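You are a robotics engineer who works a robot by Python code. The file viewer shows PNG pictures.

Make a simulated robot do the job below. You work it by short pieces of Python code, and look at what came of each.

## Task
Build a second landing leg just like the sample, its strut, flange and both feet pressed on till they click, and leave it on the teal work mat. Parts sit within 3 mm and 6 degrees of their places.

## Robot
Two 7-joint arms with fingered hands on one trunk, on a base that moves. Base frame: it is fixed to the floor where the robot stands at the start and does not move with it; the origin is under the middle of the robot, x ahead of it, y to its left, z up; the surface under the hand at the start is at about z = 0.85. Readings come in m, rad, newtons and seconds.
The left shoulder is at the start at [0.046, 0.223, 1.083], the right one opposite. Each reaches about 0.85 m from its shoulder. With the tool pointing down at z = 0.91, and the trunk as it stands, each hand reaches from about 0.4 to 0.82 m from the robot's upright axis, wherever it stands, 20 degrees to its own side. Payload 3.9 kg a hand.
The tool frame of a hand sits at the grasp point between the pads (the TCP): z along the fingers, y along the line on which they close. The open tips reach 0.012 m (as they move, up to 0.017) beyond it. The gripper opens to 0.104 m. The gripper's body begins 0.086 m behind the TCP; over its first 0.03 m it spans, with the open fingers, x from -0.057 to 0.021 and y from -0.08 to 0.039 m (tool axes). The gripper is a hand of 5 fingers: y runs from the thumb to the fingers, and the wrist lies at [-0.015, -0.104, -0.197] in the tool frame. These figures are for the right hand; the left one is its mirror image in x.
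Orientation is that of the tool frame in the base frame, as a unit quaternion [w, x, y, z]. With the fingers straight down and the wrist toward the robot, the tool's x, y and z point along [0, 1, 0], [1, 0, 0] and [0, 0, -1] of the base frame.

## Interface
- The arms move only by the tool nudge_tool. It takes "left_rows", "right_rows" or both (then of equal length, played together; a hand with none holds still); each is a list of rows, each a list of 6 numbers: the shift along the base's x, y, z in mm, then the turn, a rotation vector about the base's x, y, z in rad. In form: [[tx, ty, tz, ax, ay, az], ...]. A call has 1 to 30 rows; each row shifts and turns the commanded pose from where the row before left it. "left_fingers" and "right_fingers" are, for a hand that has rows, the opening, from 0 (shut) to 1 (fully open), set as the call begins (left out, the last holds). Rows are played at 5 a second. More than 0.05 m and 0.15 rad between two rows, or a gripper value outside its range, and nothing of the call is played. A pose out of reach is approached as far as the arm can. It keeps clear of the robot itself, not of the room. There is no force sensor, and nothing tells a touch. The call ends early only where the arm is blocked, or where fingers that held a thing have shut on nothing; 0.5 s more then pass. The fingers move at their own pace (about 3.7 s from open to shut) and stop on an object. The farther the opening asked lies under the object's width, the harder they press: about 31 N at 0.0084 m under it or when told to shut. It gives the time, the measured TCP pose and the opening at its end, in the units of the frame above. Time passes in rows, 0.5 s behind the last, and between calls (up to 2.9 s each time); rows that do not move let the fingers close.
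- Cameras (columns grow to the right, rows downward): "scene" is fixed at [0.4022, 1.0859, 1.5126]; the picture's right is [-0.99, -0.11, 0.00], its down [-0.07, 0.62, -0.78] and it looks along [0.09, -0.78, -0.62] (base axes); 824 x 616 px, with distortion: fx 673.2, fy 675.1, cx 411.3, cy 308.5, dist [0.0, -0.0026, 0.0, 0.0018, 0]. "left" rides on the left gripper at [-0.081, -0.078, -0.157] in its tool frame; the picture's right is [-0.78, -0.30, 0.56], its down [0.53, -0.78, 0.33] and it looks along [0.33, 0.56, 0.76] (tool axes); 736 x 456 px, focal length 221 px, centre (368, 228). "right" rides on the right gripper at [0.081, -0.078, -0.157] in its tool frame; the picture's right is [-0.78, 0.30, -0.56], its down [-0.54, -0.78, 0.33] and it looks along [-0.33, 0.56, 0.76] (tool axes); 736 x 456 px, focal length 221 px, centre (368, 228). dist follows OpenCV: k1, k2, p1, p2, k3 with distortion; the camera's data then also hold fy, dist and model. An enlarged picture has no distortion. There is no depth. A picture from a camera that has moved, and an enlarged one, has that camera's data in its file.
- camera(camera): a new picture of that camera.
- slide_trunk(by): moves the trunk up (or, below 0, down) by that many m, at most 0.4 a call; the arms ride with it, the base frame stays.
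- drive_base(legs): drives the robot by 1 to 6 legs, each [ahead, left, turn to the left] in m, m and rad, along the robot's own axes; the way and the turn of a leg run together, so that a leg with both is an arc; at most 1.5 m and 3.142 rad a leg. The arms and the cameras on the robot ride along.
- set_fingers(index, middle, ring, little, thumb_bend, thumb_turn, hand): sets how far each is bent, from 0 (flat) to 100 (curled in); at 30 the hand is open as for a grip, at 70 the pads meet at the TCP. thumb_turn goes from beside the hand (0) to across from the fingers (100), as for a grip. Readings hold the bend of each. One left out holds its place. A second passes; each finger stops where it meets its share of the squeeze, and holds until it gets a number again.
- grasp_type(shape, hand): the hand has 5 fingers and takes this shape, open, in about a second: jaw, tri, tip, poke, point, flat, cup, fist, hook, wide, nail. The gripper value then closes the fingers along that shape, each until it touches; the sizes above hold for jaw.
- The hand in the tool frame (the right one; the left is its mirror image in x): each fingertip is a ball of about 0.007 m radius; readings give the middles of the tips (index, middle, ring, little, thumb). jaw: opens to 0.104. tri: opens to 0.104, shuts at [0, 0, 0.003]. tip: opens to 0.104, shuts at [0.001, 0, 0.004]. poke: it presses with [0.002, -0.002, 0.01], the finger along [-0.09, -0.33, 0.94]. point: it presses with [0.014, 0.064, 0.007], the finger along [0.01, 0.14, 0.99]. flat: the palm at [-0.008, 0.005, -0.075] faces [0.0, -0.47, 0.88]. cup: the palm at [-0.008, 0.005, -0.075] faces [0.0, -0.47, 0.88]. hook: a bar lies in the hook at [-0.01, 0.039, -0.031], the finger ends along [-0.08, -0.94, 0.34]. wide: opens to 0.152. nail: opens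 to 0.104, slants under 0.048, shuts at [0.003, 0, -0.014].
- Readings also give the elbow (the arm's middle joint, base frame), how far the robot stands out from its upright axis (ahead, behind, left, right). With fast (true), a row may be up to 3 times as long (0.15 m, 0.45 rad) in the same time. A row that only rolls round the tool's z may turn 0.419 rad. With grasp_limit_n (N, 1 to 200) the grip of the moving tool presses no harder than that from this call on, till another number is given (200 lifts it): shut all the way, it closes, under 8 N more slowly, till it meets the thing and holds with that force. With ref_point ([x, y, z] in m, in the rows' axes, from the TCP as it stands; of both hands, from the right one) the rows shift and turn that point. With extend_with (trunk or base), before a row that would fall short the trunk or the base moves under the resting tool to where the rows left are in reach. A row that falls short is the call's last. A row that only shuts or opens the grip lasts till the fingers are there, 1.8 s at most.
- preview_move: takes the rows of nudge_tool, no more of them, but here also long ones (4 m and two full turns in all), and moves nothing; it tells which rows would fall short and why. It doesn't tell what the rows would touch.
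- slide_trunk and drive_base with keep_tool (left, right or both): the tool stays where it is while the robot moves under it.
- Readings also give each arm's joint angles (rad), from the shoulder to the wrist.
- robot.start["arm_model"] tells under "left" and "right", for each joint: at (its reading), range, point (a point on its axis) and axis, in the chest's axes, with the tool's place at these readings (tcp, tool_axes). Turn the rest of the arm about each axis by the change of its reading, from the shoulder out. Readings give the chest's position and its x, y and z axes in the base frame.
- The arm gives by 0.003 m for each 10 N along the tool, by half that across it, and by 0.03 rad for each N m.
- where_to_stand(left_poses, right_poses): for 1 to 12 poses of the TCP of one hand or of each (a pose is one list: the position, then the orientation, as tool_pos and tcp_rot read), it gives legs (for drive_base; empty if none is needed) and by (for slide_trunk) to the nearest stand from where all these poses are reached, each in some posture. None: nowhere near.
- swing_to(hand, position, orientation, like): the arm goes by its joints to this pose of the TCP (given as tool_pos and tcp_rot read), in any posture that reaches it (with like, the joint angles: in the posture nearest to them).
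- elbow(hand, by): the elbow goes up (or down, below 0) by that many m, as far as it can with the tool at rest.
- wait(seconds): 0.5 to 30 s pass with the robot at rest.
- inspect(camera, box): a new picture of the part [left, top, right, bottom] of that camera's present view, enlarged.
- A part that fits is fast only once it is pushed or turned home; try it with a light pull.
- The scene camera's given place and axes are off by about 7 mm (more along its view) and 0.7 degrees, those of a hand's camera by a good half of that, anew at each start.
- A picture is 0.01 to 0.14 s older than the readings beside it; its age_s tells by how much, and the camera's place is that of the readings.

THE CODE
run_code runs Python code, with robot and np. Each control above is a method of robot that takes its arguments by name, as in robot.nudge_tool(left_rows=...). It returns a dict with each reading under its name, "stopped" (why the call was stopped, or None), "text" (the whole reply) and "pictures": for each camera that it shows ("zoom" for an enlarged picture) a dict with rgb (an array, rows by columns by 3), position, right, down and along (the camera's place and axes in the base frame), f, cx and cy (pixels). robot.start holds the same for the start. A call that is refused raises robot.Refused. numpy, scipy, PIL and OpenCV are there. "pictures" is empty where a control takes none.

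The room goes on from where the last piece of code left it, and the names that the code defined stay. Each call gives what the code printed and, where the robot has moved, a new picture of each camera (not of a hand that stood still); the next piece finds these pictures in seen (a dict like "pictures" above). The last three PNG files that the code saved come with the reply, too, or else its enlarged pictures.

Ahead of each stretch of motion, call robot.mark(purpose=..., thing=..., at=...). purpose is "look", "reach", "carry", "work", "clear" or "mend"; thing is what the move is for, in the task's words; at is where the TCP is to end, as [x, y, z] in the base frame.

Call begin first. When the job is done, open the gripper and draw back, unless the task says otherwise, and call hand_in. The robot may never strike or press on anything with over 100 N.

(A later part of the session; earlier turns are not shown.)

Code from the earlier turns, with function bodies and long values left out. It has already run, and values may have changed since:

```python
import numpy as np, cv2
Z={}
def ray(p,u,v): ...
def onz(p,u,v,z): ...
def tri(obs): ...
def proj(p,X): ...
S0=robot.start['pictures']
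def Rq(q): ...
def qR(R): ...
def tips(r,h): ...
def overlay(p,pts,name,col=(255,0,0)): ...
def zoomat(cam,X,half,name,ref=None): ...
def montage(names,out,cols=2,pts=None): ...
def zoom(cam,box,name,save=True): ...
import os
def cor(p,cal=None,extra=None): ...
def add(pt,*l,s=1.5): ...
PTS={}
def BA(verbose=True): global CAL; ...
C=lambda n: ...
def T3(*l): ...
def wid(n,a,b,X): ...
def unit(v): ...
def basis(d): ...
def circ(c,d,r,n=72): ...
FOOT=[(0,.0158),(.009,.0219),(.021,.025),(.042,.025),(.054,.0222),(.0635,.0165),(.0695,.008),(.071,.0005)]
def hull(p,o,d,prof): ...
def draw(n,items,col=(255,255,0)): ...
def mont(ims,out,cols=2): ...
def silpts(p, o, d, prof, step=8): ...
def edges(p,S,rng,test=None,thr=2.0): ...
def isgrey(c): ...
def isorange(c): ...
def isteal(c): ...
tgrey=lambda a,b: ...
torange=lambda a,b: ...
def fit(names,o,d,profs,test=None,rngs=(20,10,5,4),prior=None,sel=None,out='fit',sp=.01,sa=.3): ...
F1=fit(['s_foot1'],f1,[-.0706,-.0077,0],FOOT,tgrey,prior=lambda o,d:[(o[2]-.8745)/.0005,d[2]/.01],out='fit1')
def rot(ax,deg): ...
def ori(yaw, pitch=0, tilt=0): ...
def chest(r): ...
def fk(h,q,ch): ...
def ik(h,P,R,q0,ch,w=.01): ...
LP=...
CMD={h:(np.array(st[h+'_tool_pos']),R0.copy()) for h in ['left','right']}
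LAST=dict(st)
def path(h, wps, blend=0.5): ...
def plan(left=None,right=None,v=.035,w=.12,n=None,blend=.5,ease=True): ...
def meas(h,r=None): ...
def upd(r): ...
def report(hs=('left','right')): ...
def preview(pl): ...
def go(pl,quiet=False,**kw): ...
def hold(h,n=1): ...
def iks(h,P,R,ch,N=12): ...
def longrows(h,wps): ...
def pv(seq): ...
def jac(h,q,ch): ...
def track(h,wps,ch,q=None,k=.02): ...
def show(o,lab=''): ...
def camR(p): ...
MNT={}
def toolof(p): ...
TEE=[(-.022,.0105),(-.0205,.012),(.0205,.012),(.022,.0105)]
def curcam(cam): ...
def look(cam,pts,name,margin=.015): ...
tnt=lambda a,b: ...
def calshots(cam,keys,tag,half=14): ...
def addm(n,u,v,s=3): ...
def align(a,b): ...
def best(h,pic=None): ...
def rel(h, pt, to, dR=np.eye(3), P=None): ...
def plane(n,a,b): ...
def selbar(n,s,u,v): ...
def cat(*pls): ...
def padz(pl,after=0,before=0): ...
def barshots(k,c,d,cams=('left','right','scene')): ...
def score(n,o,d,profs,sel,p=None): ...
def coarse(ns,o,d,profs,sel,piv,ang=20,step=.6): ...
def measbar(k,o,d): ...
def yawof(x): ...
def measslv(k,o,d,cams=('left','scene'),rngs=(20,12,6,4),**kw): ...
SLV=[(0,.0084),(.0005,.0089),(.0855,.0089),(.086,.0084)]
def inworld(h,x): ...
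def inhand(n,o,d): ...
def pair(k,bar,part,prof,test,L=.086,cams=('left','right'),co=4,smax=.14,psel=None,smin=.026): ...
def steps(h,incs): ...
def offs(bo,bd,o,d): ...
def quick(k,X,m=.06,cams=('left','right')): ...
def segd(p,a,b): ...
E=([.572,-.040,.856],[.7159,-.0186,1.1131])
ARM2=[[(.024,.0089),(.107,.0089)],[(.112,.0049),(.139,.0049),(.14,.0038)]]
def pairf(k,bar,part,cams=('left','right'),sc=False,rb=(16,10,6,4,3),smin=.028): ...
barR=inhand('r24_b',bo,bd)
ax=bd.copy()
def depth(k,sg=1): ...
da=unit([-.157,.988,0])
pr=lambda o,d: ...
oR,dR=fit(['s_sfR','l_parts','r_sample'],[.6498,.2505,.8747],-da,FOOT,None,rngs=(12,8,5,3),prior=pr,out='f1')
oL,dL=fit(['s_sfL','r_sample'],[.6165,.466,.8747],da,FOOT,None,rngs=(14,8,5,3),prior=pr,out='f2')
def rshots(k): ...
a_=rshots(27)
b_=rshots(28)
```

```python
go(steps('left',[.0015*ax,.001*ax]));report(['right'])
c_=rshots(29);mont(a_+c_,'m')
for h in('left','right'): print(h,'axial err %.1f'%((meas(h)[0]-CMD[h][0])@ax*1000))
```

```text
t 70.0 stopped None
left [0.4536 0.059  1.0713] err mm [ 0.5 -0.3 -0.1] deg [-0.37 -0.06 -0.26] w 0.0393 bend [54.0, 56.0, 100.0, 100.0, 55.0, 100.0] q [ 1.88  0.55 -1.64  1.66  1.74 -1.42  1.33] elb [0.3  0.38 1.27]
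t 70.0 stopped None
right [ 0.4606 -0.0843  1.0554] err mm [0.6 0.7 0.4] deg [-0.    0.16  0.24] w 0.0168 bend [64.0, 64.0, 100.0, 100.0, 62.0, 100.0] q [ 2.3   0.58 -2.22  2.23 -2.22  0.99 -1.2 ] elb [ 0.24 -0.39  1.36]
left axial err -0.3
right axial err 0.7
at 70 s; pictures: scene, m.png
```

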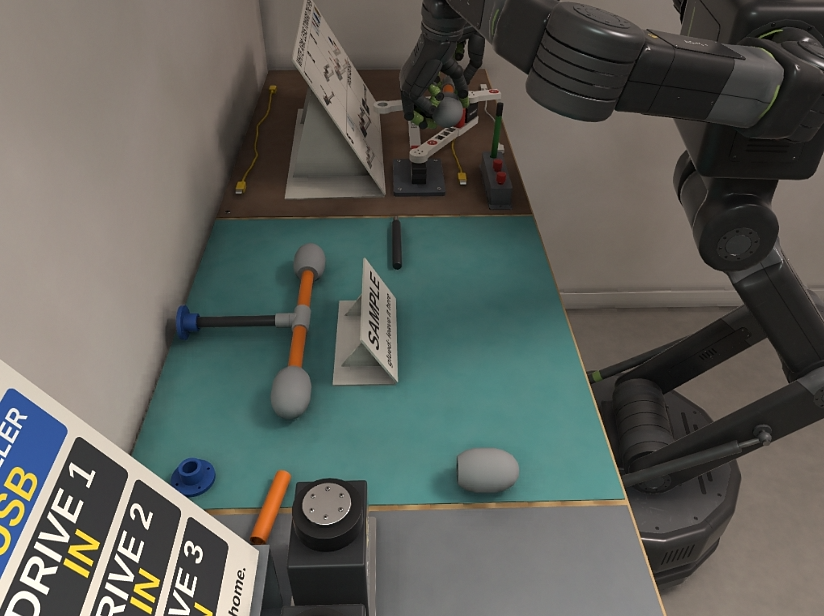

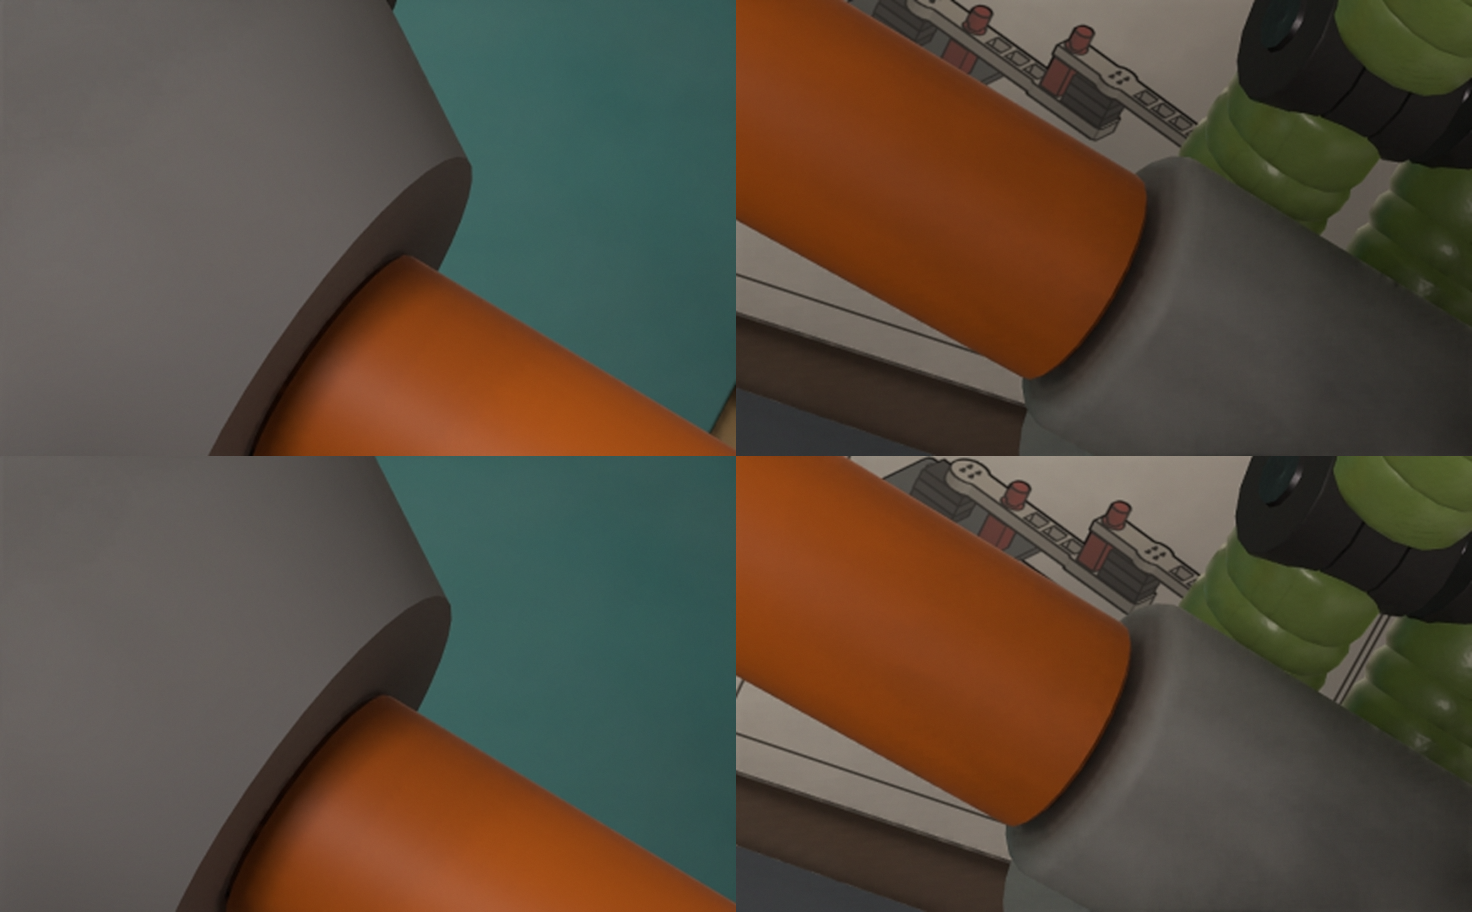

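```python
c0=chest(LAST)
def chB(dx,dy,hd=0):
    Rz=rot([0,0,1],hd);return (Rz@c0[0]+[dx,dy,0],Rz@c0[1])
chb=chB(.02,.16)
for yaw in (70,85,100):
    print('yaw',yaw)
    T=np.array([.42,.22,1.05]);RRb=ori(yaw,0,-6);a=-RRb[:,0]
    show(track('right',[(T,RRb),([.42,-.13,1.12],ori(yaw)),([.40,.25,1.03],ori(yaw))],chb),' R')
    show(track('left',[([.5,.5,1.1],ori(-3)),LP['sl2'],([.58,.5,1.08],ori(-40)),(T+.21*a,ori(yaw-180,0,6)),(T+.09*a,ori(yaw-180,0,6)),([.45,.5,1.05],ori(0)),([.362,.593,.877],ori(96.5,0,-15))],chb)[1:],' L');print(a)
print('spin')
T=np.array([.46,.17,1.05])
for th in (0,-20):
  show(track('right',[(T,ori(-60,-20)),(T,ori(-120,-20)),(T,ori(-185,th,-6)),([.45,-.24,1.1],ori(-185,th)),([.42,.25,1.03],ori(-215,0))],chb),' R')
show(track('left',[([.5,.5,1.1],ori(-3)),LP['sl2'],(T+[.02,.21,.02],ori(-5,0,6)),(T+[.01,.09,.01],ori(-5,0,6)),([.362,.593,.877],ori(96.5,0,-15))],chb)[1:],' L')
```

```text
yaw 70
 R [ 1.94  0.39 -1.75  1.93 -1.62  0.84 -2.77] err 0 elb [ 0.33 -0.17  1.29] wr [0.38 0.12 1.25] m 0.23
 R [ 1.02  0.87 -0.22  1.81 -1.44  1.91 -3.  ] err 22 elb [ 0.23 -0.32  1.09] wr [ 0.4  -0.23  1.32] m 0.00
 R [ 1.52  0.32 -1.36  1.89 -1.8   1.16 -2.77] err 0 elb [ 0.36 -0.15  1.17] wr [0.38 0.15 1.23] m 0.23
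 L [ 1.23  1.08 -1.41  1.04  1.6  -0.7  -0.16] err 0 elb [0.2  0.66 1.13] wr [0.49 0.69 1.06] m 1.01
 L [ 1.53  1.01 -1.17  1.35  1.69 -1.29 -0.38] err 0 elb [0.23 0.65 1.18] wr [0.51 0.58 1.28] m 0.72
 L [ 1.66 -0.05 -1.14  0.38  1.83 -1.62 -1.47] err 0 elb [0.37 0.35 1.21] wr [0.65 0.25 1.27] m 0.35
 L [ 1.47  0.43 -1.14  1.4   1.87 -1.47 -0.98] err 0 elb [0.34 0.5  1.16] wr [0.53 0.29 1.26] m 0.53
 L [ 1.4   1.4  -1.15  2.14  1.23 -1.3   0.76] err 0 elb [0.11 0.7  1.18] wr [0.35 0.52 1.25] m 0.38
 L [ 0.93  1.37 -1.31  2.23  0.68 -1.78  2.67] err 0 elb [0.11 0.7  1.14] wr [0.31 0.48 1.06] m 0.22
[ 0.9345 -0.3401  0.1045]
yaw 85
 R [ 1.75  0.42 -1.55  1.84 -1.48  0.96 -3.  ] err 8 elb [ 0.34 -0.18  1.24] wr [0.41 0.12 1.25] m 0.00
 R [ 1.08  0.74 -0.21  1.66 -1.39  2.01 -3.  ] err 43 elb [ 0.26 -0.28  1.08] wr [ 0.44 -0.23  1.32] m 0.00
 R [ 1.48  0.3  -1.3   1.8  -1.63  1.18 -3.  ] err 6 elb [ 0.36 -0.14  1.15] wr [0.41 0.14 1.23] m 0.00
 L [ 1.23  1.08 -1.41  1.04  1.6  -0.7  -0.16] err 0 elb [0.2  0.66 1.13] wr [0.49 0.69 1.06] m 1.01
 L [ 1.53  1.01 -1.17  1.35  1.69 -1.29 -0.38] err 0 elb [0.23 0.65 1.18] wr [0.51 0.58 1.28] m 0.72
 L [ 1.59  0.2  -1.15  0.74  1.8  -1.48 -1.15] err 0 elb [0.36 0.43 1.19] wr [0.63 0.31 1.27] m 0.53
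 L [ 1.46  0.55 -1.15  1.53  1.78 -1.36 -0.73] err 0 elb [0.33 0.54 1.16] wr [0.51 0.32 1.26] m 0.65
 L [ 1.41  1.4  -1.15  2.14  1.23 -1.3   0.76] err 0 elb [0.11 0.7  1.18] wr [0.35 0.52 1.25] m 0.38
 L [ 0.93  1.37 -1.31  2.23  0.68 -1.78  2.67] err 0 elb [0.11 0.7  1.14] wr [0.31 0.48 1.06] m 0.23
[ 0.9907 -0.0867  0.1045]
yaw 100
 R [ 1.44  0.32 -1.17  1.72 -1.51  1.3  -3.  ] err 22 elb [ 0.35 -0.15  1.15] wr [0.44 0.12 1.25] m 0.00
 R [ 1.19  0.66 -0.28  1.43 -1.3   2.01 -3.  ] err 82 elb [ 0.29 -0.26  1.1 ] wr [ 0.49 -0.23  1.32] m 0.00
 R [ 1.35  0.21 -1.12  1.67 -1.56  1.37 -3.  ] err 19 elb [ 0.36 -0.12  1.11] wr [0.44 0.15 1.23] m 0.00
 L [ 1.23  1.08 -1.41  1.04  1.6  -0.7  -0.16] err 0 elb [0.2  0.66 1.13] wr [0.49 0.69 1.06] m 1.01
 L [ 1.53  1.01 -1.17  1.35  1.69 -1.29 -0.38] err 0 elb [0.23 0.65 1.18] wr [0.51 0.58 1.28] m 0.72
 L [ 1.56  0.42 -1.16  1.03  1.74 -1.36 -0.84] err 0 elb [0.35 0.5  1.18] wr [0.6  0.36 1.27] m 0.64
 L [ 1.47  0.66 -1.18  1.68  1.67 -1.26 -0.44] err 0 elb [0.31 0.57 1.16] wr [0.48 0.34 1.26] m 0.74
 L [ 1.43  1.4  -1.17  2.14  1.23 -1.3   0.76] err 0 elb [0.11 0.7  1.18] wr [0.35 0.52 1.25] m 0.38
 L [ 0.94  1.37 -1.33  2.23  0.68 -1.78  2.67] err 0 elb [0.11 0.7  1.14] wr [0.31 0.48 1.06] m 0.23
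[0.9794 0.1727 0.1045]
spin
 R [ 2.02  0.15 -1.84  1.57 -1.35  1.61 -0.76] err 0 elb [ 0.34 -0.1   1.32] wr [0.43 0.19 1.27] m 0.40
 R [ 2.04  0.07 -1.91  1.4  -1.03  1.66  0.16] err 0 elb [ 0.34 -0.07  1.32] wr [0.46 0.2  1.27] m 0.34
 R [ 1.86  0.06 -1.87  1.01 -0.61  1.77  0.98] err 0 elb [ 0.36 -0.07  1.27] wr [0.56 0.16 1.25] m 0.24
 R [ 2.19  0.75 -2.32  1.13 -0.86  2.01  0.33] err 21 elb [ 0.26 -0.28  1.31] wr [ 0.56 -0.23  1.3 ] m 0.00
 R [ 1.8   0.04 -1.76  1.18 -0.68  1.41  1.64] err 0 elb [ 0.36 -0.06  1.25] wr [0.51 0.2  1.23] m 0.44
 R [ 2.02  0.15 -1.84  1.57 -1.35  1.61 -0.76] err 0 elb [ 0.34 -0.1   1.32] wr [0.43 0.19 1.27] m 0.40
 R [ 2.04  0.07 -1.91  1.4  -1.03  1.66  0.16] err 0 elb [ 0.34 -0.07  1.32] wr [0.46 0.2  1.27] m 0.34
 R [ 1.96  0.18 -1.83  1.38 -0.87  1.48  1.14] err 0 elb [ 0.35 -0.1   1.3 ] wr [0.49 0.16 1.27] m 0.52
 R [ 2.15  1.03 -1.94  1.5  -1.15  1.95  0.56] err 0 elb [ 0.2  -0.34  1.28] wr [ 0.48 -0.23  1.32] m 0.05
 R [ 1.77  0.05 -1.72  1.18 -0.72  1.43  1.66] err 0 elb [ 0.36 -0.06  1.24] wr [0.51 0.2  1.23] m 0.45
 L [ 1.23  1.08 -1.41  1.04  1.6  -0.7  -0.16] err 0 elb [0.2  0.66 1.13] wr [0.49 0.69 1.06] m 1.01
 L [ 1.61  0.99 -1.3   2.12  1.12 -1.54  0.96] err 0 elb [0.24 0.64 1.2 ] wr [0.38 0.38 1.27] m 0.40
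 L [ 1.74  0.64 -1.49  2.08  1.1  -1.6   1.3 ] err 0 elb [0.31 0.56 1.23] wr [0.37 0.26 1.26] m 0.40
 L [ 1.22  1.37 -1.63  2.23  0.72 -1.74  2.72] err 0 elb [0.12 0.7  1.16] wr [0.31 0.48 1.06] m 0.27
at 70 s; pictures: none, as the robot has not moved
```

```python
PL,RL=CMD['left'];w0=PL-.003*ax;w1=PL-.04*RL[:,2]+.02*ax;w2=np.array([.47,.21,1.12])
robot.mark(purpose='clear',thing='foot',at=w2.tolist())
go(padz(plan(left=[(w0,RL)],n=1),2),left_fingers=.66)
def measR(k,cams=('right','scene')):
    bo,bd=inworld('right',barR);ns=[]
    for cam in cams: n='%s%s_b'%(cam[0],k);look(cam,[bo-.02*bd,bo+.16*bd],n,.03);ns.append(n)
    FT=[(s+.11,r) for s,r in FOOT]
    bo,bd=fit(ns,bo,bd,[ARM2[0],TEE,FT],None,rngs=(24,16,10,6,4,3),sel=lambda n,s,u,v:.03<s<.104 or -.023<s<.0225 or s>.112,out='fitb')
    x=inhand(ns[0],bo,bd);print('bar in R',*x);return x
x=measR(30,('right','left'))
```

```text
t 71.1 stopped None
left [0.4541 0.0585 1.0709] err mm [ 0.9  2.2 -0.1] deg [ 0.05  0.07 -0.22] w 0.0666 bend [44.0, 45.0, 99.0, 100.0, 45.0, 99.0] q [ 1.88  0.55 -1.64  1.66  1.73 -1.42  1.34] elb [0.3  0.37 1.27]
fit [ 0.4594 -0.087   1.0551] [-0.0148  0.9956  0.0921] n [143, 163] med 0.46
bar in R [ 0.0009 -0.0009 -0.0008] [0.9988 0.0069 0.0489]
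at 71 s; pictures: scene, left, fitb.png
```

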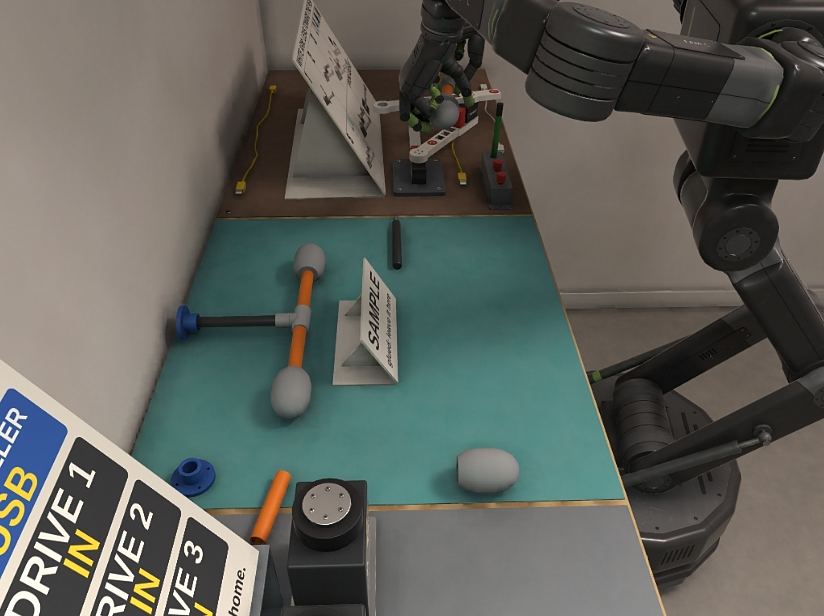

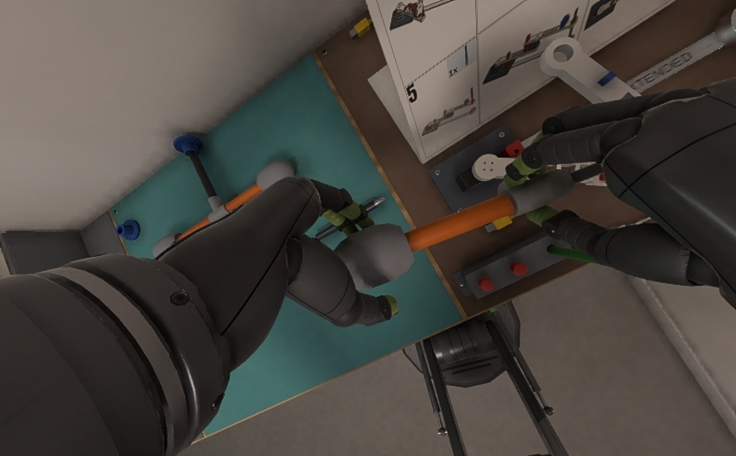

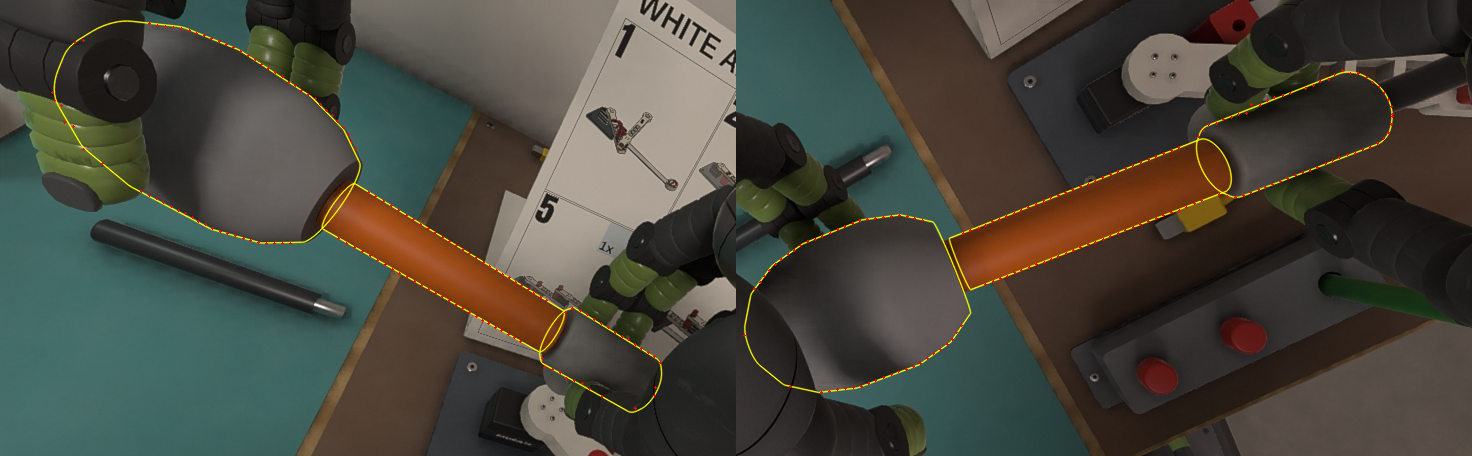

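```python
barR=x
PL,RL=CMD['left'];w1=PL-.045*RL[:,2]+.025*ax;w2=np.array([.49,.29,1.11])
pl=plan(left=[(w1,RL),(w2,ori(0,-12,-5))],v=.03,w=.1);r=preview(pl)
if 'every row' in r['text']:
    go(pl)
    robot.mark(purpose='reach',thing='sleeve',at=[.597,.655,.862])
    b0=np.array(LAST['robot x, y, heading']);e0={h:meas(h)[0]-CMD[h][0] for h in CMD}
    r=upd(robot.drive_base(legs=[[.02,.16,0]]));print(r['text'])
    b1=np.array(LAST['robot x, y, heading']);Rz=rot([0,0,1],np.degrees(b1[2]-b0[2]))
    for h in CMD: CMD[h]=(Rz@(CMD[h][0]-[b0[0],b0[1],0])+[b1[0],b1[1],0],Rz@CMD[h][1])
    report();x=measR(31)
```

```text
11 rows: every row is in reach
left fingertips at the last pose, as now bent (base frame): [[0.529, 0.281, 1.098], [0.529, 0.298, 1.097], [0.497, 0.32, 1.168], [0.497, 0.333, 1.173], [0.449, 0.289, 1.116]]
t 74.6 stopped None
left [0.4916 0.2902 1.1092] err mm [ 1.6  0.2 -0.8] deg [ 0.1   0.18 -0.14] w 0.0694 bend [44.0, 44.0, 95.0, 96.0, 43.0, 99.0] q [ 1.95  1.03 -1.62  1.71  1.57 -1.42  0.72] elb [0.19 0.49 1.25]
t: 76.5
left_tool_pos: [0.513, 0.4484, 1.1088]
left_tcp_rot: [-0.045, 0.7, 0.705, -0.106]
left_gripper_width: 0.0694
left_shape: tri
left_bend: [44.0, 44.0, 95.0, 96.0, 43.0, 99.0]
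left_fingertips: [[-0.0086, 0.041, 0.0037], [0.0086, 0.0418, 0.0033], [0.0251, -0.007, -0.0547], [0.036, -0.0081, -0.0612], [-0.0001, -0.0422, 0.0024]]
left_joint angles: [1.951, 1.035, -1.618, 1.707, 1.566, -1.417, 0.719]
left_elbow: [0.2115, 0.6525, 1.2511]
right_tool_pos: [0.4811, 0.0724, 1.056]
right_tcp_rot: [0.023, 0.696, 0.707, 0.122]
right_gripper_width: 0.0173
right_shape: tri
right_bend: [64.0, 64.0, 100.0, 100.0, 62.0, 100.0]
right_fingertips: [[0.0088, 0.0146, 0.0043], [-0.0089, 0.0151, 0.0045], [-0.0252, -0.004, -0.065], [-0.0378, -0.0059, -0.0696], [-0.0012, -0.0166, 0.0024]]
right_joint angles: [2.3, 0.579, -2.224, 2.229, -2.222, 0.993, -1.196]
right_elbow: [0.262, -0.2321, 1.3604]
trunk travel left (down, up): [-0.304, 0.088]
robot x, y, heading: [0.0211, 0.1549, -0.002]
stands out: [0.569, 0.365, 0.565, 0.463]
chest position: [-0.0006, 0.1595, 1.1893]
chest axes: [[0.9995, -0.0026, -0.0308], [0.0026, 1.0, -0.002], [0.0308, 0.0019, 0.9995]]
t 76.5 stopped None
left [0.513  0.4484 1.1088] err mm [ 2.6  6.6 -1.2] deg [ 0.01  0.26 -0.02] w 0.0694 bend [44.0, 44.0, 95.0, 96.0, 43.0, 99.0] q [ 1.95  1.03 -1.62  1.71  1.57 -1.42  0.72] elb [0.21 0.65 1.25]
right [0.4811 0.0724 1.056 ] err mm [1.5 5.5 1. ] deg [-0.11  0.35 -0.13] w 0.0173 bend [64.0, 64.0, 100.0, 100.0, 62.0, 100.0] q [ 2.3   0.58 -2.22  2.23 -2.22  0.99 -1.2 ] elb [ 0.26 -0.23  1.36]
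fit [0.4801 0.0702 1.056 ] [-0.0417  0.9954  0.0857] n [162, 178] med 0.4
bar in R [-0.0007 -0.0015 -0.0024] [ 0.9985 -0.0239  0.0499]
at 77 s; pictures: scene, right, left, fitb.png
```

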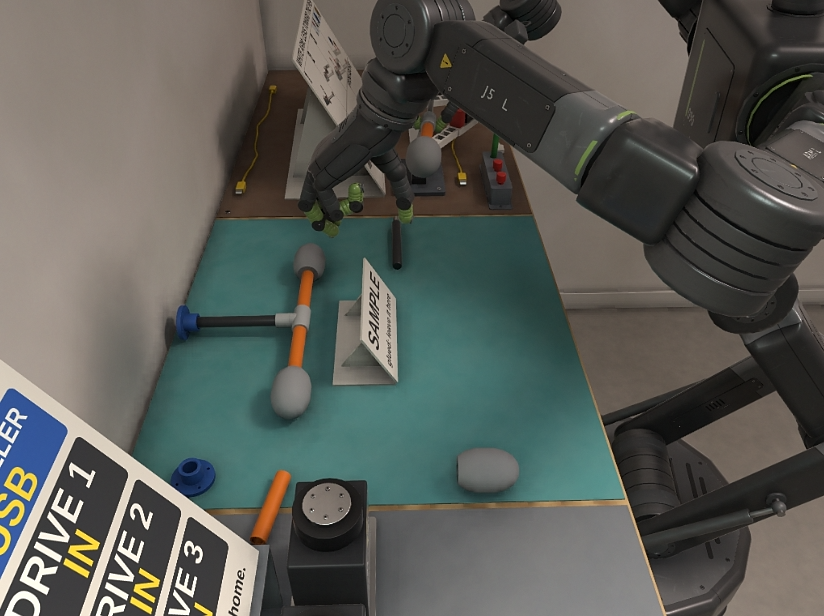

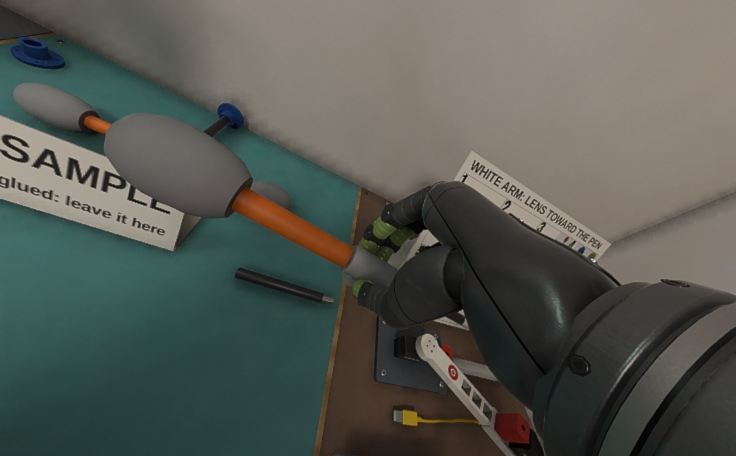

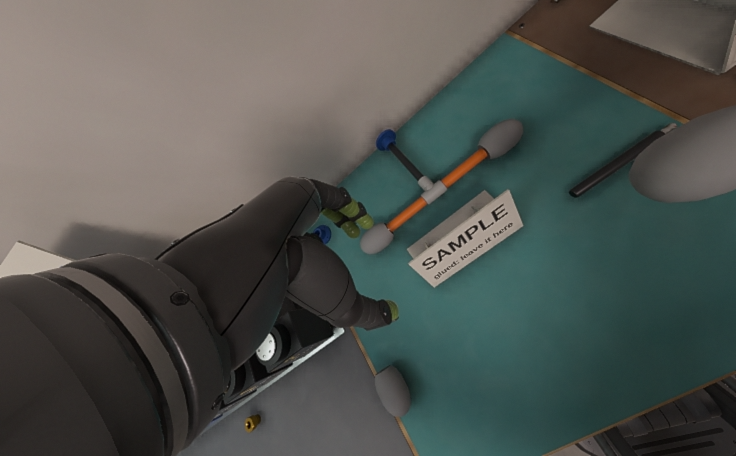

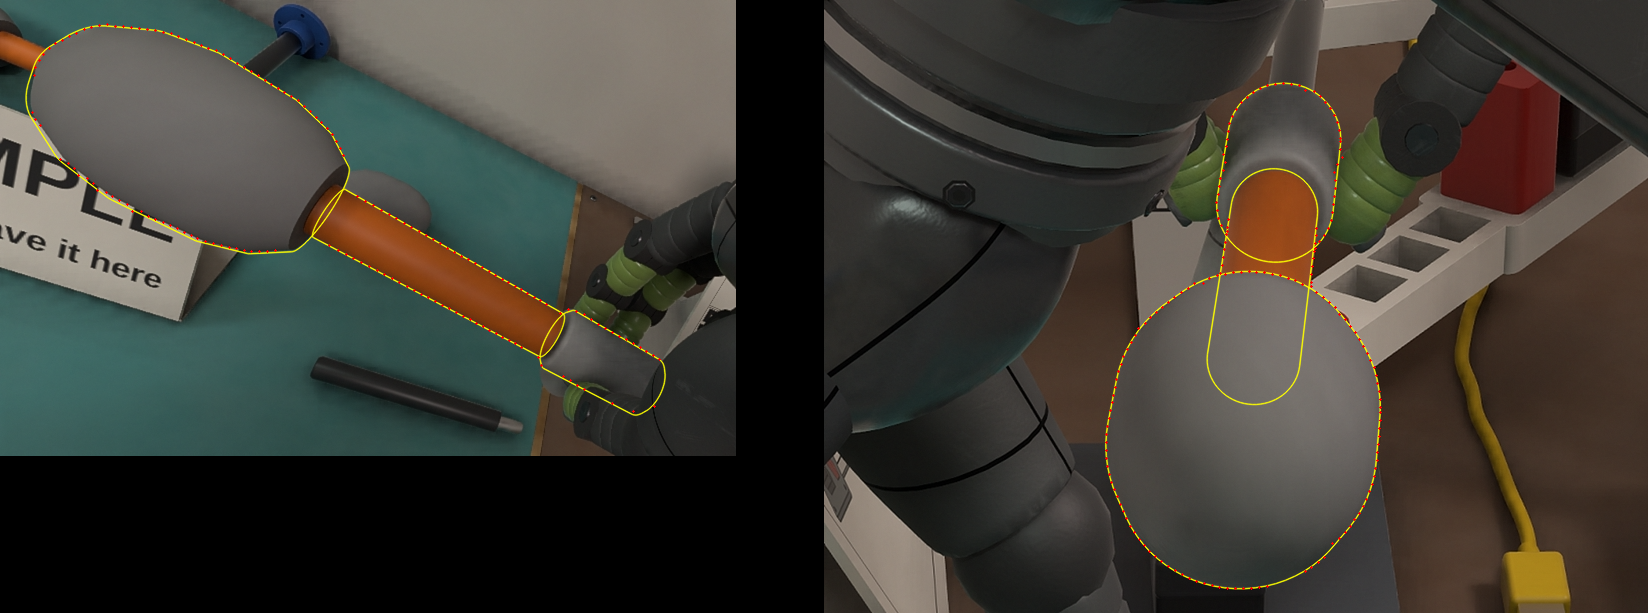

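```python
barR=x
CMD['left']=(CMD['left'][0]+[.001,.0062,0],rot([0,0,1],.12)@CMD['left'][1]);CMD['right']=(CMD['right'][0]+[.001,.0062,0],rot([0,0,1],.12)@CMD['right'][1])
S2=fit(['s_fl','l2_ob'],PTS['sl2a'],[.0052,.0846,0],SLV,torange,rngs=(10,6,4),prior=lambda o,d:[d[2]/.005,(o[2]-.8587)/.0005],out=None)
def caps(a,b,ra,rb,n=8): return [(np.array(a)+(np.array(b)-a)*t,ra+(rb-ra)*t) for t in np.linspace(0,1,n)]
W0=np.array([.015,-.104,-.197]);AXr=np.array([0,.602,.7986])
HL=[(W0,.055)]+caps(W0+.04*AXr,W0+.075*AXr,.04,.034)+caps(W0+.075*AXr,W0+.115*AXr,.034,.03)+caps([.035,-.035,-.115],[.044,.01,-.085],.017,.014)+caps([-.005,-.02,-.12],[-.01,.02,-.085],.018,.012)+caps([0,-.04,-.095],[0,-.04,-.05],.021,.012)+caps([0,-.04,-.05],[0,-.03,0],.012,.009)+caps([.009,.03,-.08],[.009,.048,-.035],.011,.009)+caps([.04,.01,-.08],[.036,.01,-.042],.01,.009)+[(np.array([-.085,-.084,-.165]),.022)]+caps([-.03,-.08,-.165],[-.08,-.084,-.165],.015,.015,4)
def spheres(h,P,R):
    X=np.array([s[0] for s in HL])*([1,1,1] if h=='left' else [-1,1,1]);return P+X@R.T,np.array([s[1] for s in HL])
RT=rot([0,0,1],8.3)
def boxd(X,c,lo,hi):
    Y=(X-c)@RT;return np.linalg.norm(np.maximum(0,np.maximum(np.array(lo)-Y,Y-hi)),axis=1)
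MC=np.array([.5497,.6911,.955])
def clear(h,P,R):
    X,r=spheres(h,np.array(P),R);Y=X-[.5093,.7306,.983]
    D={'motor':boxd(X,MC,[-.072,0,-.11],[0,.3,0]),'rotor':np.hypot(np.maximum(0,np.hypot(Y[:,0],Y[:,1])-.032),np.maximum(0,Y[:,2])),
       'stand':boxd(X,np.array([.555,.765,.961]),[0,0,-.11],[.22,.3,0]),'sign':boxd(X,np.array([.4812,.4473,.85]),[0,-.18,0],[.09,0,.084]),
       'sample':boxd(X,np.array([.633,.359,.85]),[-.025,-.182,0],[.025,.182,.05]),'wall':(np.array([.862,.0667,0])-X)@RT[:,0]}
    return {k:round(float((v-r).min()*1000)) for k,v in D.items()}
def handsd(L,Rr):
    X,r=spheres('left',*L);Y,q=spheres('right',*Rr);return round(float((np.linalg.norm(X[:,None]-Y,axis=2)-r[:,None]-q).min()*1000))
ys=yawof(S2[1])
for s in (.035,.043,.05):
    for th,tl in ((0,0),(-6,0),(-6,6),(-6,10),(-4,12)):
        print(s,th,tl,clear('left',S2[0]+s*S2[1]+[0,0,.003],ori(ys,th,tl)))
```

```text
fit [0.5943 0.6147 0.8587] [ 0.0667  0.9978 -0.0001] n [73, 34] med 0.05
0.035 0 0 {'motor': 0, 'rotor': 6, 'stand': 63, 'sign': 128, 'sample': 95, 'wall': 121}
0.035 -6 0 {'motor': 8, 'rotor': 15, 'stand': 66, 'sign': 130, 'sample': 93, 'wall': 117}
0.035 -6 6 {'motor': 16, 'rotor': 27, 'stand': 76, 'sign': 112, 'sample': 84, 'wall': 118}
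0.035 -6 10 {'motor': 22, 'rotor': 34, 'stand': 82, 'sign': 99, 'sample': 79, 'wall': 119}
0.035 -4 12 {'motor': 23, 'rotor': 36, 'stand': 85, 'sign': 92, 'sample': 77, 'wall': 120}
0.043 0 0 {'motor': -6, 'rotor': 0, 'stand': 55, 'sign': 134, 'sample': 103, 'wall': 119}
0.043 -6 0 {'motor': 3, 'rotor': 10, 'stand': 58, 'sign': 136, 'sample': 100, 'wall': 116}
0.043 -6 6 {'motor': 10, 'rotor': 21, 'stand': 68, 'sign': 118, 'sample': 92, 'wall': 116}
0.043 -6 10 {'motor': 16, 'rotor': 28, 'stand': 75, 'sign': 105, 'sample': 86, 'wall': 117}
0.043 -4 12 {'motor': 16, 'rotor': 29, 'stand': 77, 'sign': 98, 'sample': 84, 'wall': 118}
0.05 0 0 {'motor': -9, 'rotor': -5, 'stand': 48, 'sign': 140, 'sample': 109, 'wall': 118}
0.05 -6 0 {'motor': 1, 'rotor': 6, 'stand': 51, 'sign': 142, 'sample': 107, 'wall': 114}
0.05 -6 6 {'motor': 6, 'rotor': 16, 'stand': 61, 'sign': 123, 'sample': 98, 'wall': 115}
0.05 -6 10 {'motor': 11, 'rotor': 23, 'stand': 68, 'sign': 110, 'sample': 92, 'wall': 115}
0.05 -4 12 {'motor': 11, 'rotor': 23, 'stand': 70, 'sign': 103, 'sample': 90, 'wall': 117}
at 77 s; pictures: none, as the robot has not moved
```

```python
g2=S2[0]+.034*S2[1];Rs2=ori(ys,-1,10);Ps2=np.r_[g2[:2],.8622]
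print(clear('left',Ps2,Rs2))
T3_=np.array([.50,.15,1.05]);RR3=ori(-150,0,-4);a3=-RR3@barR[1];print(a3)
def Lfor(th,tl,loc,yaw=30):
    R=ori(yaw,th,tl);return align(R@loc,a3)@R
sd=Rs2.T@S2[1];print(sd)
for th in (0,15,30,45):
    R=Lfor(th,10,sd);print(th,[(s,handsd((T3_+s*a3,R),(T3_,RR3))) for s in (.08,.09,.10,.11,.12)])
R=Lfor(25,10,sd)
Rf=ori(96.5,0,-15);fd=Rf.T@F1[1];R2=Lfor(25,-15,fd)
pre=(Ps2+[0,-.012,.03],Rs2)
seq=[(([.585,.58,1.0],Rs2),(T3_+[-.01,-.04,0],ori(-50,-8,4))),(pre,(T3_,ori(-100,-8,0))),((Ps2,Rs2),(T3_,RR3)),(([.585,.58,1.0],Rs2),None),((T3_+.19*a3,R),None),((T3_+.1*a3,R),None),((T3_+.22*a3+[0,0,.03],R),None),(([.362,.593,.875],Rf),None),((T3_+.21*a3,R2),None),((T3_+.135*a3,R2),None)]
print(pv(seq))
show(track('left',[s[0] for s in seq],chest(LAST)),'L');show(track('right',[s[1] for s in seq[:3]],chest(LAST)),'R')
```

```text
{'motor': 18, 'rotor': 29, 'stand': 82, 'sign': 97, 'sample': 80, 'wall': 122}
[-0.517   0.8476  0.1194]
[0.9848 0.     0.1738]
0 [(0.08, -19), (0.09, -10), (0.1, 0), (0.11, 10), (0.12, 20)]
15 [(0.08, -18), (0.09, -9), (0.1, 0), (0.11, 10), (0.12, 20)]
30 [(0.08, -10), (0.09, -3), (0.1, 5), (0.11, 14), (0.12, 23)]
45 [(0.08, 9), (0.09, 14), (0.1, 19), (0.11, 26), (0.12, 33)]
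left hand would fall short: row 9, 10 (row 9: joint 4 at its end (1 is at the shoulder); short by 0.197 m and 0.733 rad; another posture of the arm reaches the last pose)
L [ 1.63  1.13 -1.57  1.53  1.2  -1.06  0.38] err 0 elb [0.2  0.67 1.19] wr [0.48 0.57 1.2 ] m 0.95
L [ 1.35  1.11 -1.51  1.3   1.2  -0.79  0.23] err 0 elb [0.2  0.66 1.15] wr [0.49 0.62 1.09] m 1.06
L [ 1.27  1.09 -1.47  1.23  1.2  -0.73  0.18] err 0 elb [0.2  0.66 1.13] wr [0.49 0.64 1.06] m 1.09
L [ 1.45  1.12 -1.33  1.53  1.13 -1.13  0.34] err 0 elb [0.2  0.67 1.17] wr [0.48 0.57 1.2 ] m 0.88
L [ 2.23  0.23 -2.06  2.28  1.34 -1.95  2.32] err 0 elb [0.31 0.44 1.37] wr [0.27 0.19 1.2 ] m 0.06
L [ 2.24 -0.03 -2.12  1.96  1.4  -1.8   2.25] err 0 elb [0.31 0.35 1.38] wr [0.31 0.11 1.19] m 0.21
L [ 2.48  0.26 -2.14  2.37  1.45 -1.79  2.29] err 0 elb [0.25 0.45 1.43] wr [0.25 0.21 1.24] m 0.14
L [ 1.48  1.36 -1.92  2.23  0.74 -1.7   2.76] err 0 elb [0.13 0.7  1.17] wr [0.31 0.48 1.06] m 0.24
L [ 2.09  0.63 -1.93  2.51  0.9  -1.95  2.39] err 30 elb [0.29 0.56 1.31] wr [0.25 0.27 1.21] m 0.00
L [ 2.08  0.38 -1.96  2.38  0.95 -1.88  2.45] err 0 elb [0.32 0.48 1.32] wr [0.26 0.22 1.2 ] m 0.13
R [ 2.05  0.26 -1.9   1.71 -1.6   1.6  -0.86] err 0 elb [ 0.33 -0.13  1.32] wr [0.42 0.15 1.26] m 0.41
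R [ 2.02 -0.07 -2.    1.15 -1.16  1.84 -0.33] err 0 elb [ 0.34 -0.03  1.31] wr [0.5  0.23 1.26] m 0.17
R [ 1.86 -0.23 -2.12  0.55 -0.74  2.01  0.18] err 26 elb [0.35 0.03 1.26] wr [0.59 0.2  1.25] m 0.00
at 77 s; pictures: scene
```

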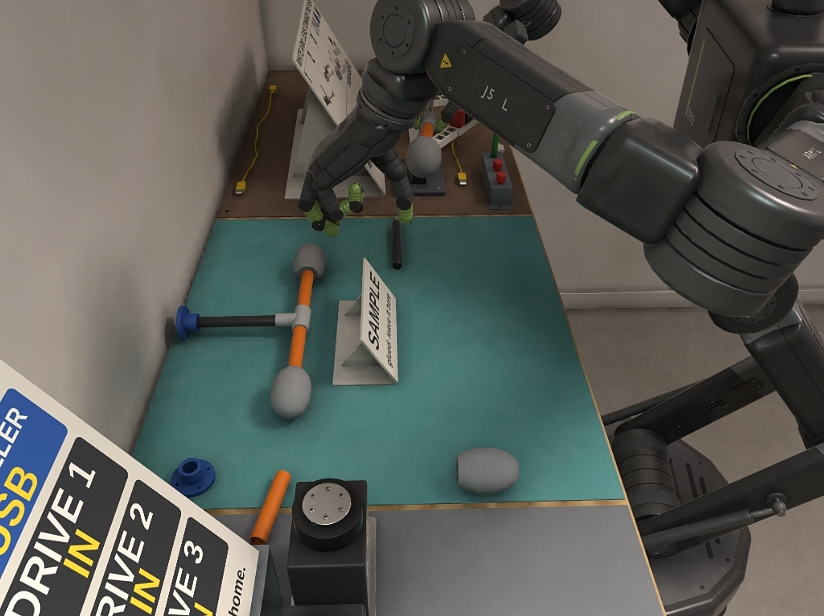

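```python
import time
t0=time.time();chn=chest(LAST);SC=cor(S0['scene'])['position']
def body(h,P,R,el,wr):
    X,r=spheres(h,P,R);Y=np.array([el+(wr-el)*t for t in np.linspace(0,1,10)]);return np.r_[X,Y],np.r_[r,np.linspace(.06,.04,10)]
def vis(pt,X,r):
    d=unit(SC-pt);t=np.maximum((X-pt)@d,0);return (np.linalg.norm(X-pt-np.outer(t,d),axis=1)-r).min()
qL0=track('left',[([.585,.58,1.0],Rs2)],chn)[0][0];res_=[]
for yR,T in ((65,[.36,.28,1.03]),(80,[.38,.26,1.03]),(-170,[.47,.12,1.03]),(-190,[.45,.14,1.03]),(-215,[.42,.16,1.03]),(-240,[.40,.2,1.03])):
  T=np.array(T)
  for thR in ((0,12) if yR>0 else (0,-15)):
    RRx=ori(yR,thR,-2);a3=-RRx@barR[1]
    oR=track('right',[(T,ori(yR/3,thR)),(T,ori(2*yR/3,thR)),(T,RRx)],chn);mR=min(x[4] for x in oR);oR=oR[-1];BR=body('right',T,RRx,oR[2],oR[3])
    for th in (-25,0,25,45):
        Rl=Lfor(th,10,sd,yR+180);Rl2=Lfor(th,-15,fd,yR+180)
        oL=track('left',[(T+.18*a3,Rl),(T+.1*a3,Rl),(T+.2*a3,Rl2)],chn,qL0)
        B0=body('left',T+.18*a3,Rl,oL[0][2],oL[0][3]);B1=body('left',T+.1*a3,Rl,oL[1][2],oL[1][3])
        cl=(np.linalg.norm(B1[0][:,None]-BR[0],axis=2)-B1[1][:,None]-BR[1]).min()
        tip=T+.14*a3;n1=unit(np.cross(a3,SC-tip));n2=unit(np.cross(a3,T+.18*a3+Rl@MNT['left'][0]-tip))
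        print(yR,thR,th,'mR %.2f mL %.2f'%(mR,min(x[4] for x in oL)),'clear %.0f'%(cl*1000),'vis tip %.0f mid %.0f'%(1000*vis(tip,np.r_[B0[0],BR[0]],np.r_[B0[1],BR[1]]),1000*vis(T+.08*a3,np.r_[B0[0],BR[0]],np.r_[B0[1],BR[1]])),'stereo %.0f'%np.degrees(np.arccos(abs(n1@n2))))
print(time.time()-t0)
```

```text
65 0 -25 mR 0.42 mL 0.29 clear -1 vis tip 39 mid 23 stereo 52
65 0 0 mR 0.42 mL 0.24 clear 0 vis tip 4 mid -16 stereo 27
65 0 25 mR 0.42 mL 0.08 clear 2 vis tip -29 mid -26 stereo 2
65 0 45 mR 0.42 mL 0.15 clear 19 vis tip 24 mid 25 stereo 18
65 12 -25 mR 0.34 mL 0.29 clear -0 vis tip 39 mid 22 stereo 52
65 12 0 mR 0.34 mL 0.24 clear 1 vis tip 3 mid -17 stereo 27
65 12 25 mR 0.34 mL 0.07 clear 11 vis tip -27 mid -27 stereo 2
65 12 45 mR 0.34 mL 0.12 clear 33 vis tip 23 mid 24 stereo 18
80 0 -25 mR 0.10 mL 0.29 clear -1 vis tip 35 mid 35 stereo 55
80 0 0 mR 0.10 mL 0.32 clear 0 vis tip 19 mid -5 stereo 30
80 0 25 mR 0.10 mL 0.25 clear 2 vis tip -35 mid -27 stereo 5
80 0 45 mR 0.10 mL 0.12 clear 19 vis tip 22 mid 25 stereo 15
80 12 -25 mR 0.22 mL 0.29 clear -0 vis tip 36 mid 35 stereo 55
80 12 0 mR 0.22 mL 0.32 clear 1 vis tip 19 mid -5 stereo 30
80 12 25 mR 0.22 mL 0.24 clear 11 vis tip -33 mid -29 stereo 5
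80 12 45 mR 0.22 mL 0.01 clear 33 vis tip 22 mid 26 stereo 15
-170 0 -25 mR 0.10 mL 0.27 clear -9 vis tip 11 mid 9 stereo 21
-170 0 0 mR 0.10 mL 0.18 clear 0 vis tip 6 mid -2 stereo 46
-170 0 25 mR 0.10 mL 0.00 clear 2 vis tip 17 mid 6 stereo 71
-170 0 45 mR 0.10 mL 0.00 clear 19 vis tip 27 mid 6 stereo 89
-170 -15 -25 mR 0.30 mL 0.27 clear -25 vis tip 9 mid 7 stereo 23
-170 -15 0 mR 0.30 mL 0.16 clear -0 vis tip 5 mid 1 stereo 48
-170 -15 25 mR 0.30 mL 0.00 clear 1 vis tip 18 mid 4 stereo 73
-170 -15 45 mR 0.30 mL 0.00 clear 5 vis tip 26 mid 6 stereo 87
-190 0 -25 mR 0.08 mL 0.34 clear -1 vis tip 6 mid -9 stereo 22
-190 0 0 mR 0.08 mL 0.38 clear 0 vis tip 14 mid 7 stereo 3
-190 0 25 mR 0.08 mL 0.11 clear 2 vis tip 5 mid 1 stereo 28
-190 0 45 mR 0.08 mL 0.03 clear 19 vis tip 3 mid 2 stereo 48
-190 -15 -25 mR 0.32 mL 0.34 clear -25 vis tip 7 mid -7 stereo 19
-190 -15 0 mR 0.32 mL 0.37 clear -0 vis tip 15 mid 9 stereo 6
-190 -15 25 mR 0.32 mL 0.10 clear 1 vis tip 4 mid -2 stereo 31
-190 -15 45 mR 0.32 mL 0.03 clear 5 vis tip 4 mid 5 stereo 51
-215 0 -25 mR 0.12 mL 0.45 clear -1 vis tip -4 mid 29 stereo 48
-215 0 0 mR 0.12 mL 0.42 clear 0 vis tip -5 mid 10 stereo 23
-215 0 25 mR 0.12 mL 0.16 clear 2 vis tip 8 mid -14 stereo 2
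-215 0 45 mR 0.12 mL 0.10 clear 19 vis tip 9 mid -12 stereo 22
-215 -15 -25 mR 0.37 mL 0.45 clear -25 vis tip -5 mid 28 stereo 47
-215 -15 0 mR 0.37 mL 0.41 clear -0 vis tip -4 mid 8 stereo 22
-215 -15 25 mR 0.37 mL 0.15 clear 1 vis tip 10 mid -12 stereo 3
-215 -15 45 mR 0.37 mL 0.09 clear 5 vis tip 7 mid -10 stereo 23
-240 0 -25 mR 0.18 mL 0.44 clear -1 vis tip 15 mid 41 stereo 56
-240 0 0 mR 0.18 mL 0.49 clear 0 vis tip 6 mid 28 stereo 31
-240 0 25 mR 0.18 mL 0.33 clear 2 vis tip -12 mid -20 stereo 6
-240 0 45 mR 0.18 mL 0.33 clear 19 vis tip -19 mid -7 stereo 14
-240 -15 -25 mR 0.36 mL 0.44 clear -25 vis tip 14 mid 40 stereo 55
-240 -15 0 mR 0.36 mL 0.48 clear -0 vis tip 5 mid 28 stereo 30
-240 -15 25 mR 0.36 mL 0.32 clear 1 vis tip -12 mid -19 stereo 5
-240 -15 45 mR 0.36 mL 0.32 clear 5 vis tip -17 mid -7 stereo 15
2.07401967048645
at 77 s; pictures: none, as the robot has not moved
```

```python
T3_=np.array([.485,.11,1.035]);RR3=ori(-168,-12,-3);a3=-RR3@barR[1];print(a3)
R=Lfor(8,10,sd,12);R2=Lfor(5,-15,fd,12)
pre=(Ps2+[0,-.006,.032],Rs2)
Rw=[([.455,.11,1.06],ori(-55,-8,-5)),([.46,.13,1.055],ori(-112,-14,-4)),(T3_,RR3)]
Lw=[([.56,.55,1.04],ori(-2,-6,3)),([.594,.63,.96],Rs2),pre]
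seq=list(zip(Lw,Rw))+[((Ps2,Rs2),None),(([.585,.58,1.0],Rs2),None),((T3_+.19*a3,R),None),((T3_+.105*a3,R),None),((T3_+.22*a3+[0,0,.03],R),None),(([.40,.55,1.0],ori(60)),None),(([.362,.593,.875],Rf),None),(([.40,.55,1.0],ori(60)),None),((T3_+.2*a3,R2),None),((T3_+.135*a3,R2),None)]
print(pv(seq))
pl=plan(left=Lw,right=Rw,v=.03,w=.135);r=preview(pl)
print(min(min(clear('left',p,q).values()) for p,q in zip(pl['left']['P'],pl['left']['R'])),min(segd(p+q@[.158,0,.008],*E) for p,q in zip(pl['right']['P'],pl['right']['R'])))
if 'every row' in r['text']:
    go(pl,left_fingers=.33)
    look('left',[S2[0],S2[0]+.06*S2[1]],'l32',.02)
    S2=fit(['l32','s_fl'],*S2,SLV,torange,rngs=(14,8,4),prior=lambda o,d:[d[2]/.005]);print(inhand('l32',S2[0]+.034*S2[1],S2[1]))
```

```text
[-0.2504  0.9635  0.0948]
every row is in reach
25 rows: every row is in reach
left fingertips at the last pose, as now bent (base frame): [[0.639, 0.631, 0.887], [0.64, 0.648, 0.89], [0.594, 0.658, 0.952], [0.594, 0.667, 0.961], [0.557, 0.646, 0.891]]
right fingertips at the last pose, as now bent (base frame): [[0.473, 0.097, 1.028], [0.468, 0.114, 1.029], [0.47, 0.127, 1.101], [0.468, 0.139, 1.107], [0.501, 0.113, 1.037]]
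39 0.08474918073412464
t 81.9 stopped None
left [0.5985 0.6427 0.8936] err mm [ 2.   0.1 -0.6] deg [-0.03  0.39  0.04] w 0.0327 bend [57.0, 57.0, 95.0, 96.0, 57.0, 100.0] q [ 1.53  1.1  -1.78  1.29  1.29 -0.72  0.25] elb [0.21 0.66 1.17]
right [0.4844 0.1089 1.0361] err mm [-0.6 -1.1  1.1] deg [ 0.11  0.03 -0.38] w 0.0173 bend [64.0, 64.0, 100.0, 100.0, 62.0, 100.0] q [ 2.04  0.13 -2.12  1.22 -0.67  1.63  0.62] elb [ 0.34 -0.09  1.32]
fit [0.5947 0.6128 0.8586] [0.0659 0.9978 0.0002] n [109, 72] med 0.21
(array([-0.0008, -0.0013,  0.0341]), array([0.9852, 0.0005, 0.1715]))
at 82 s; pictures: scene, right, left, fit.png
```

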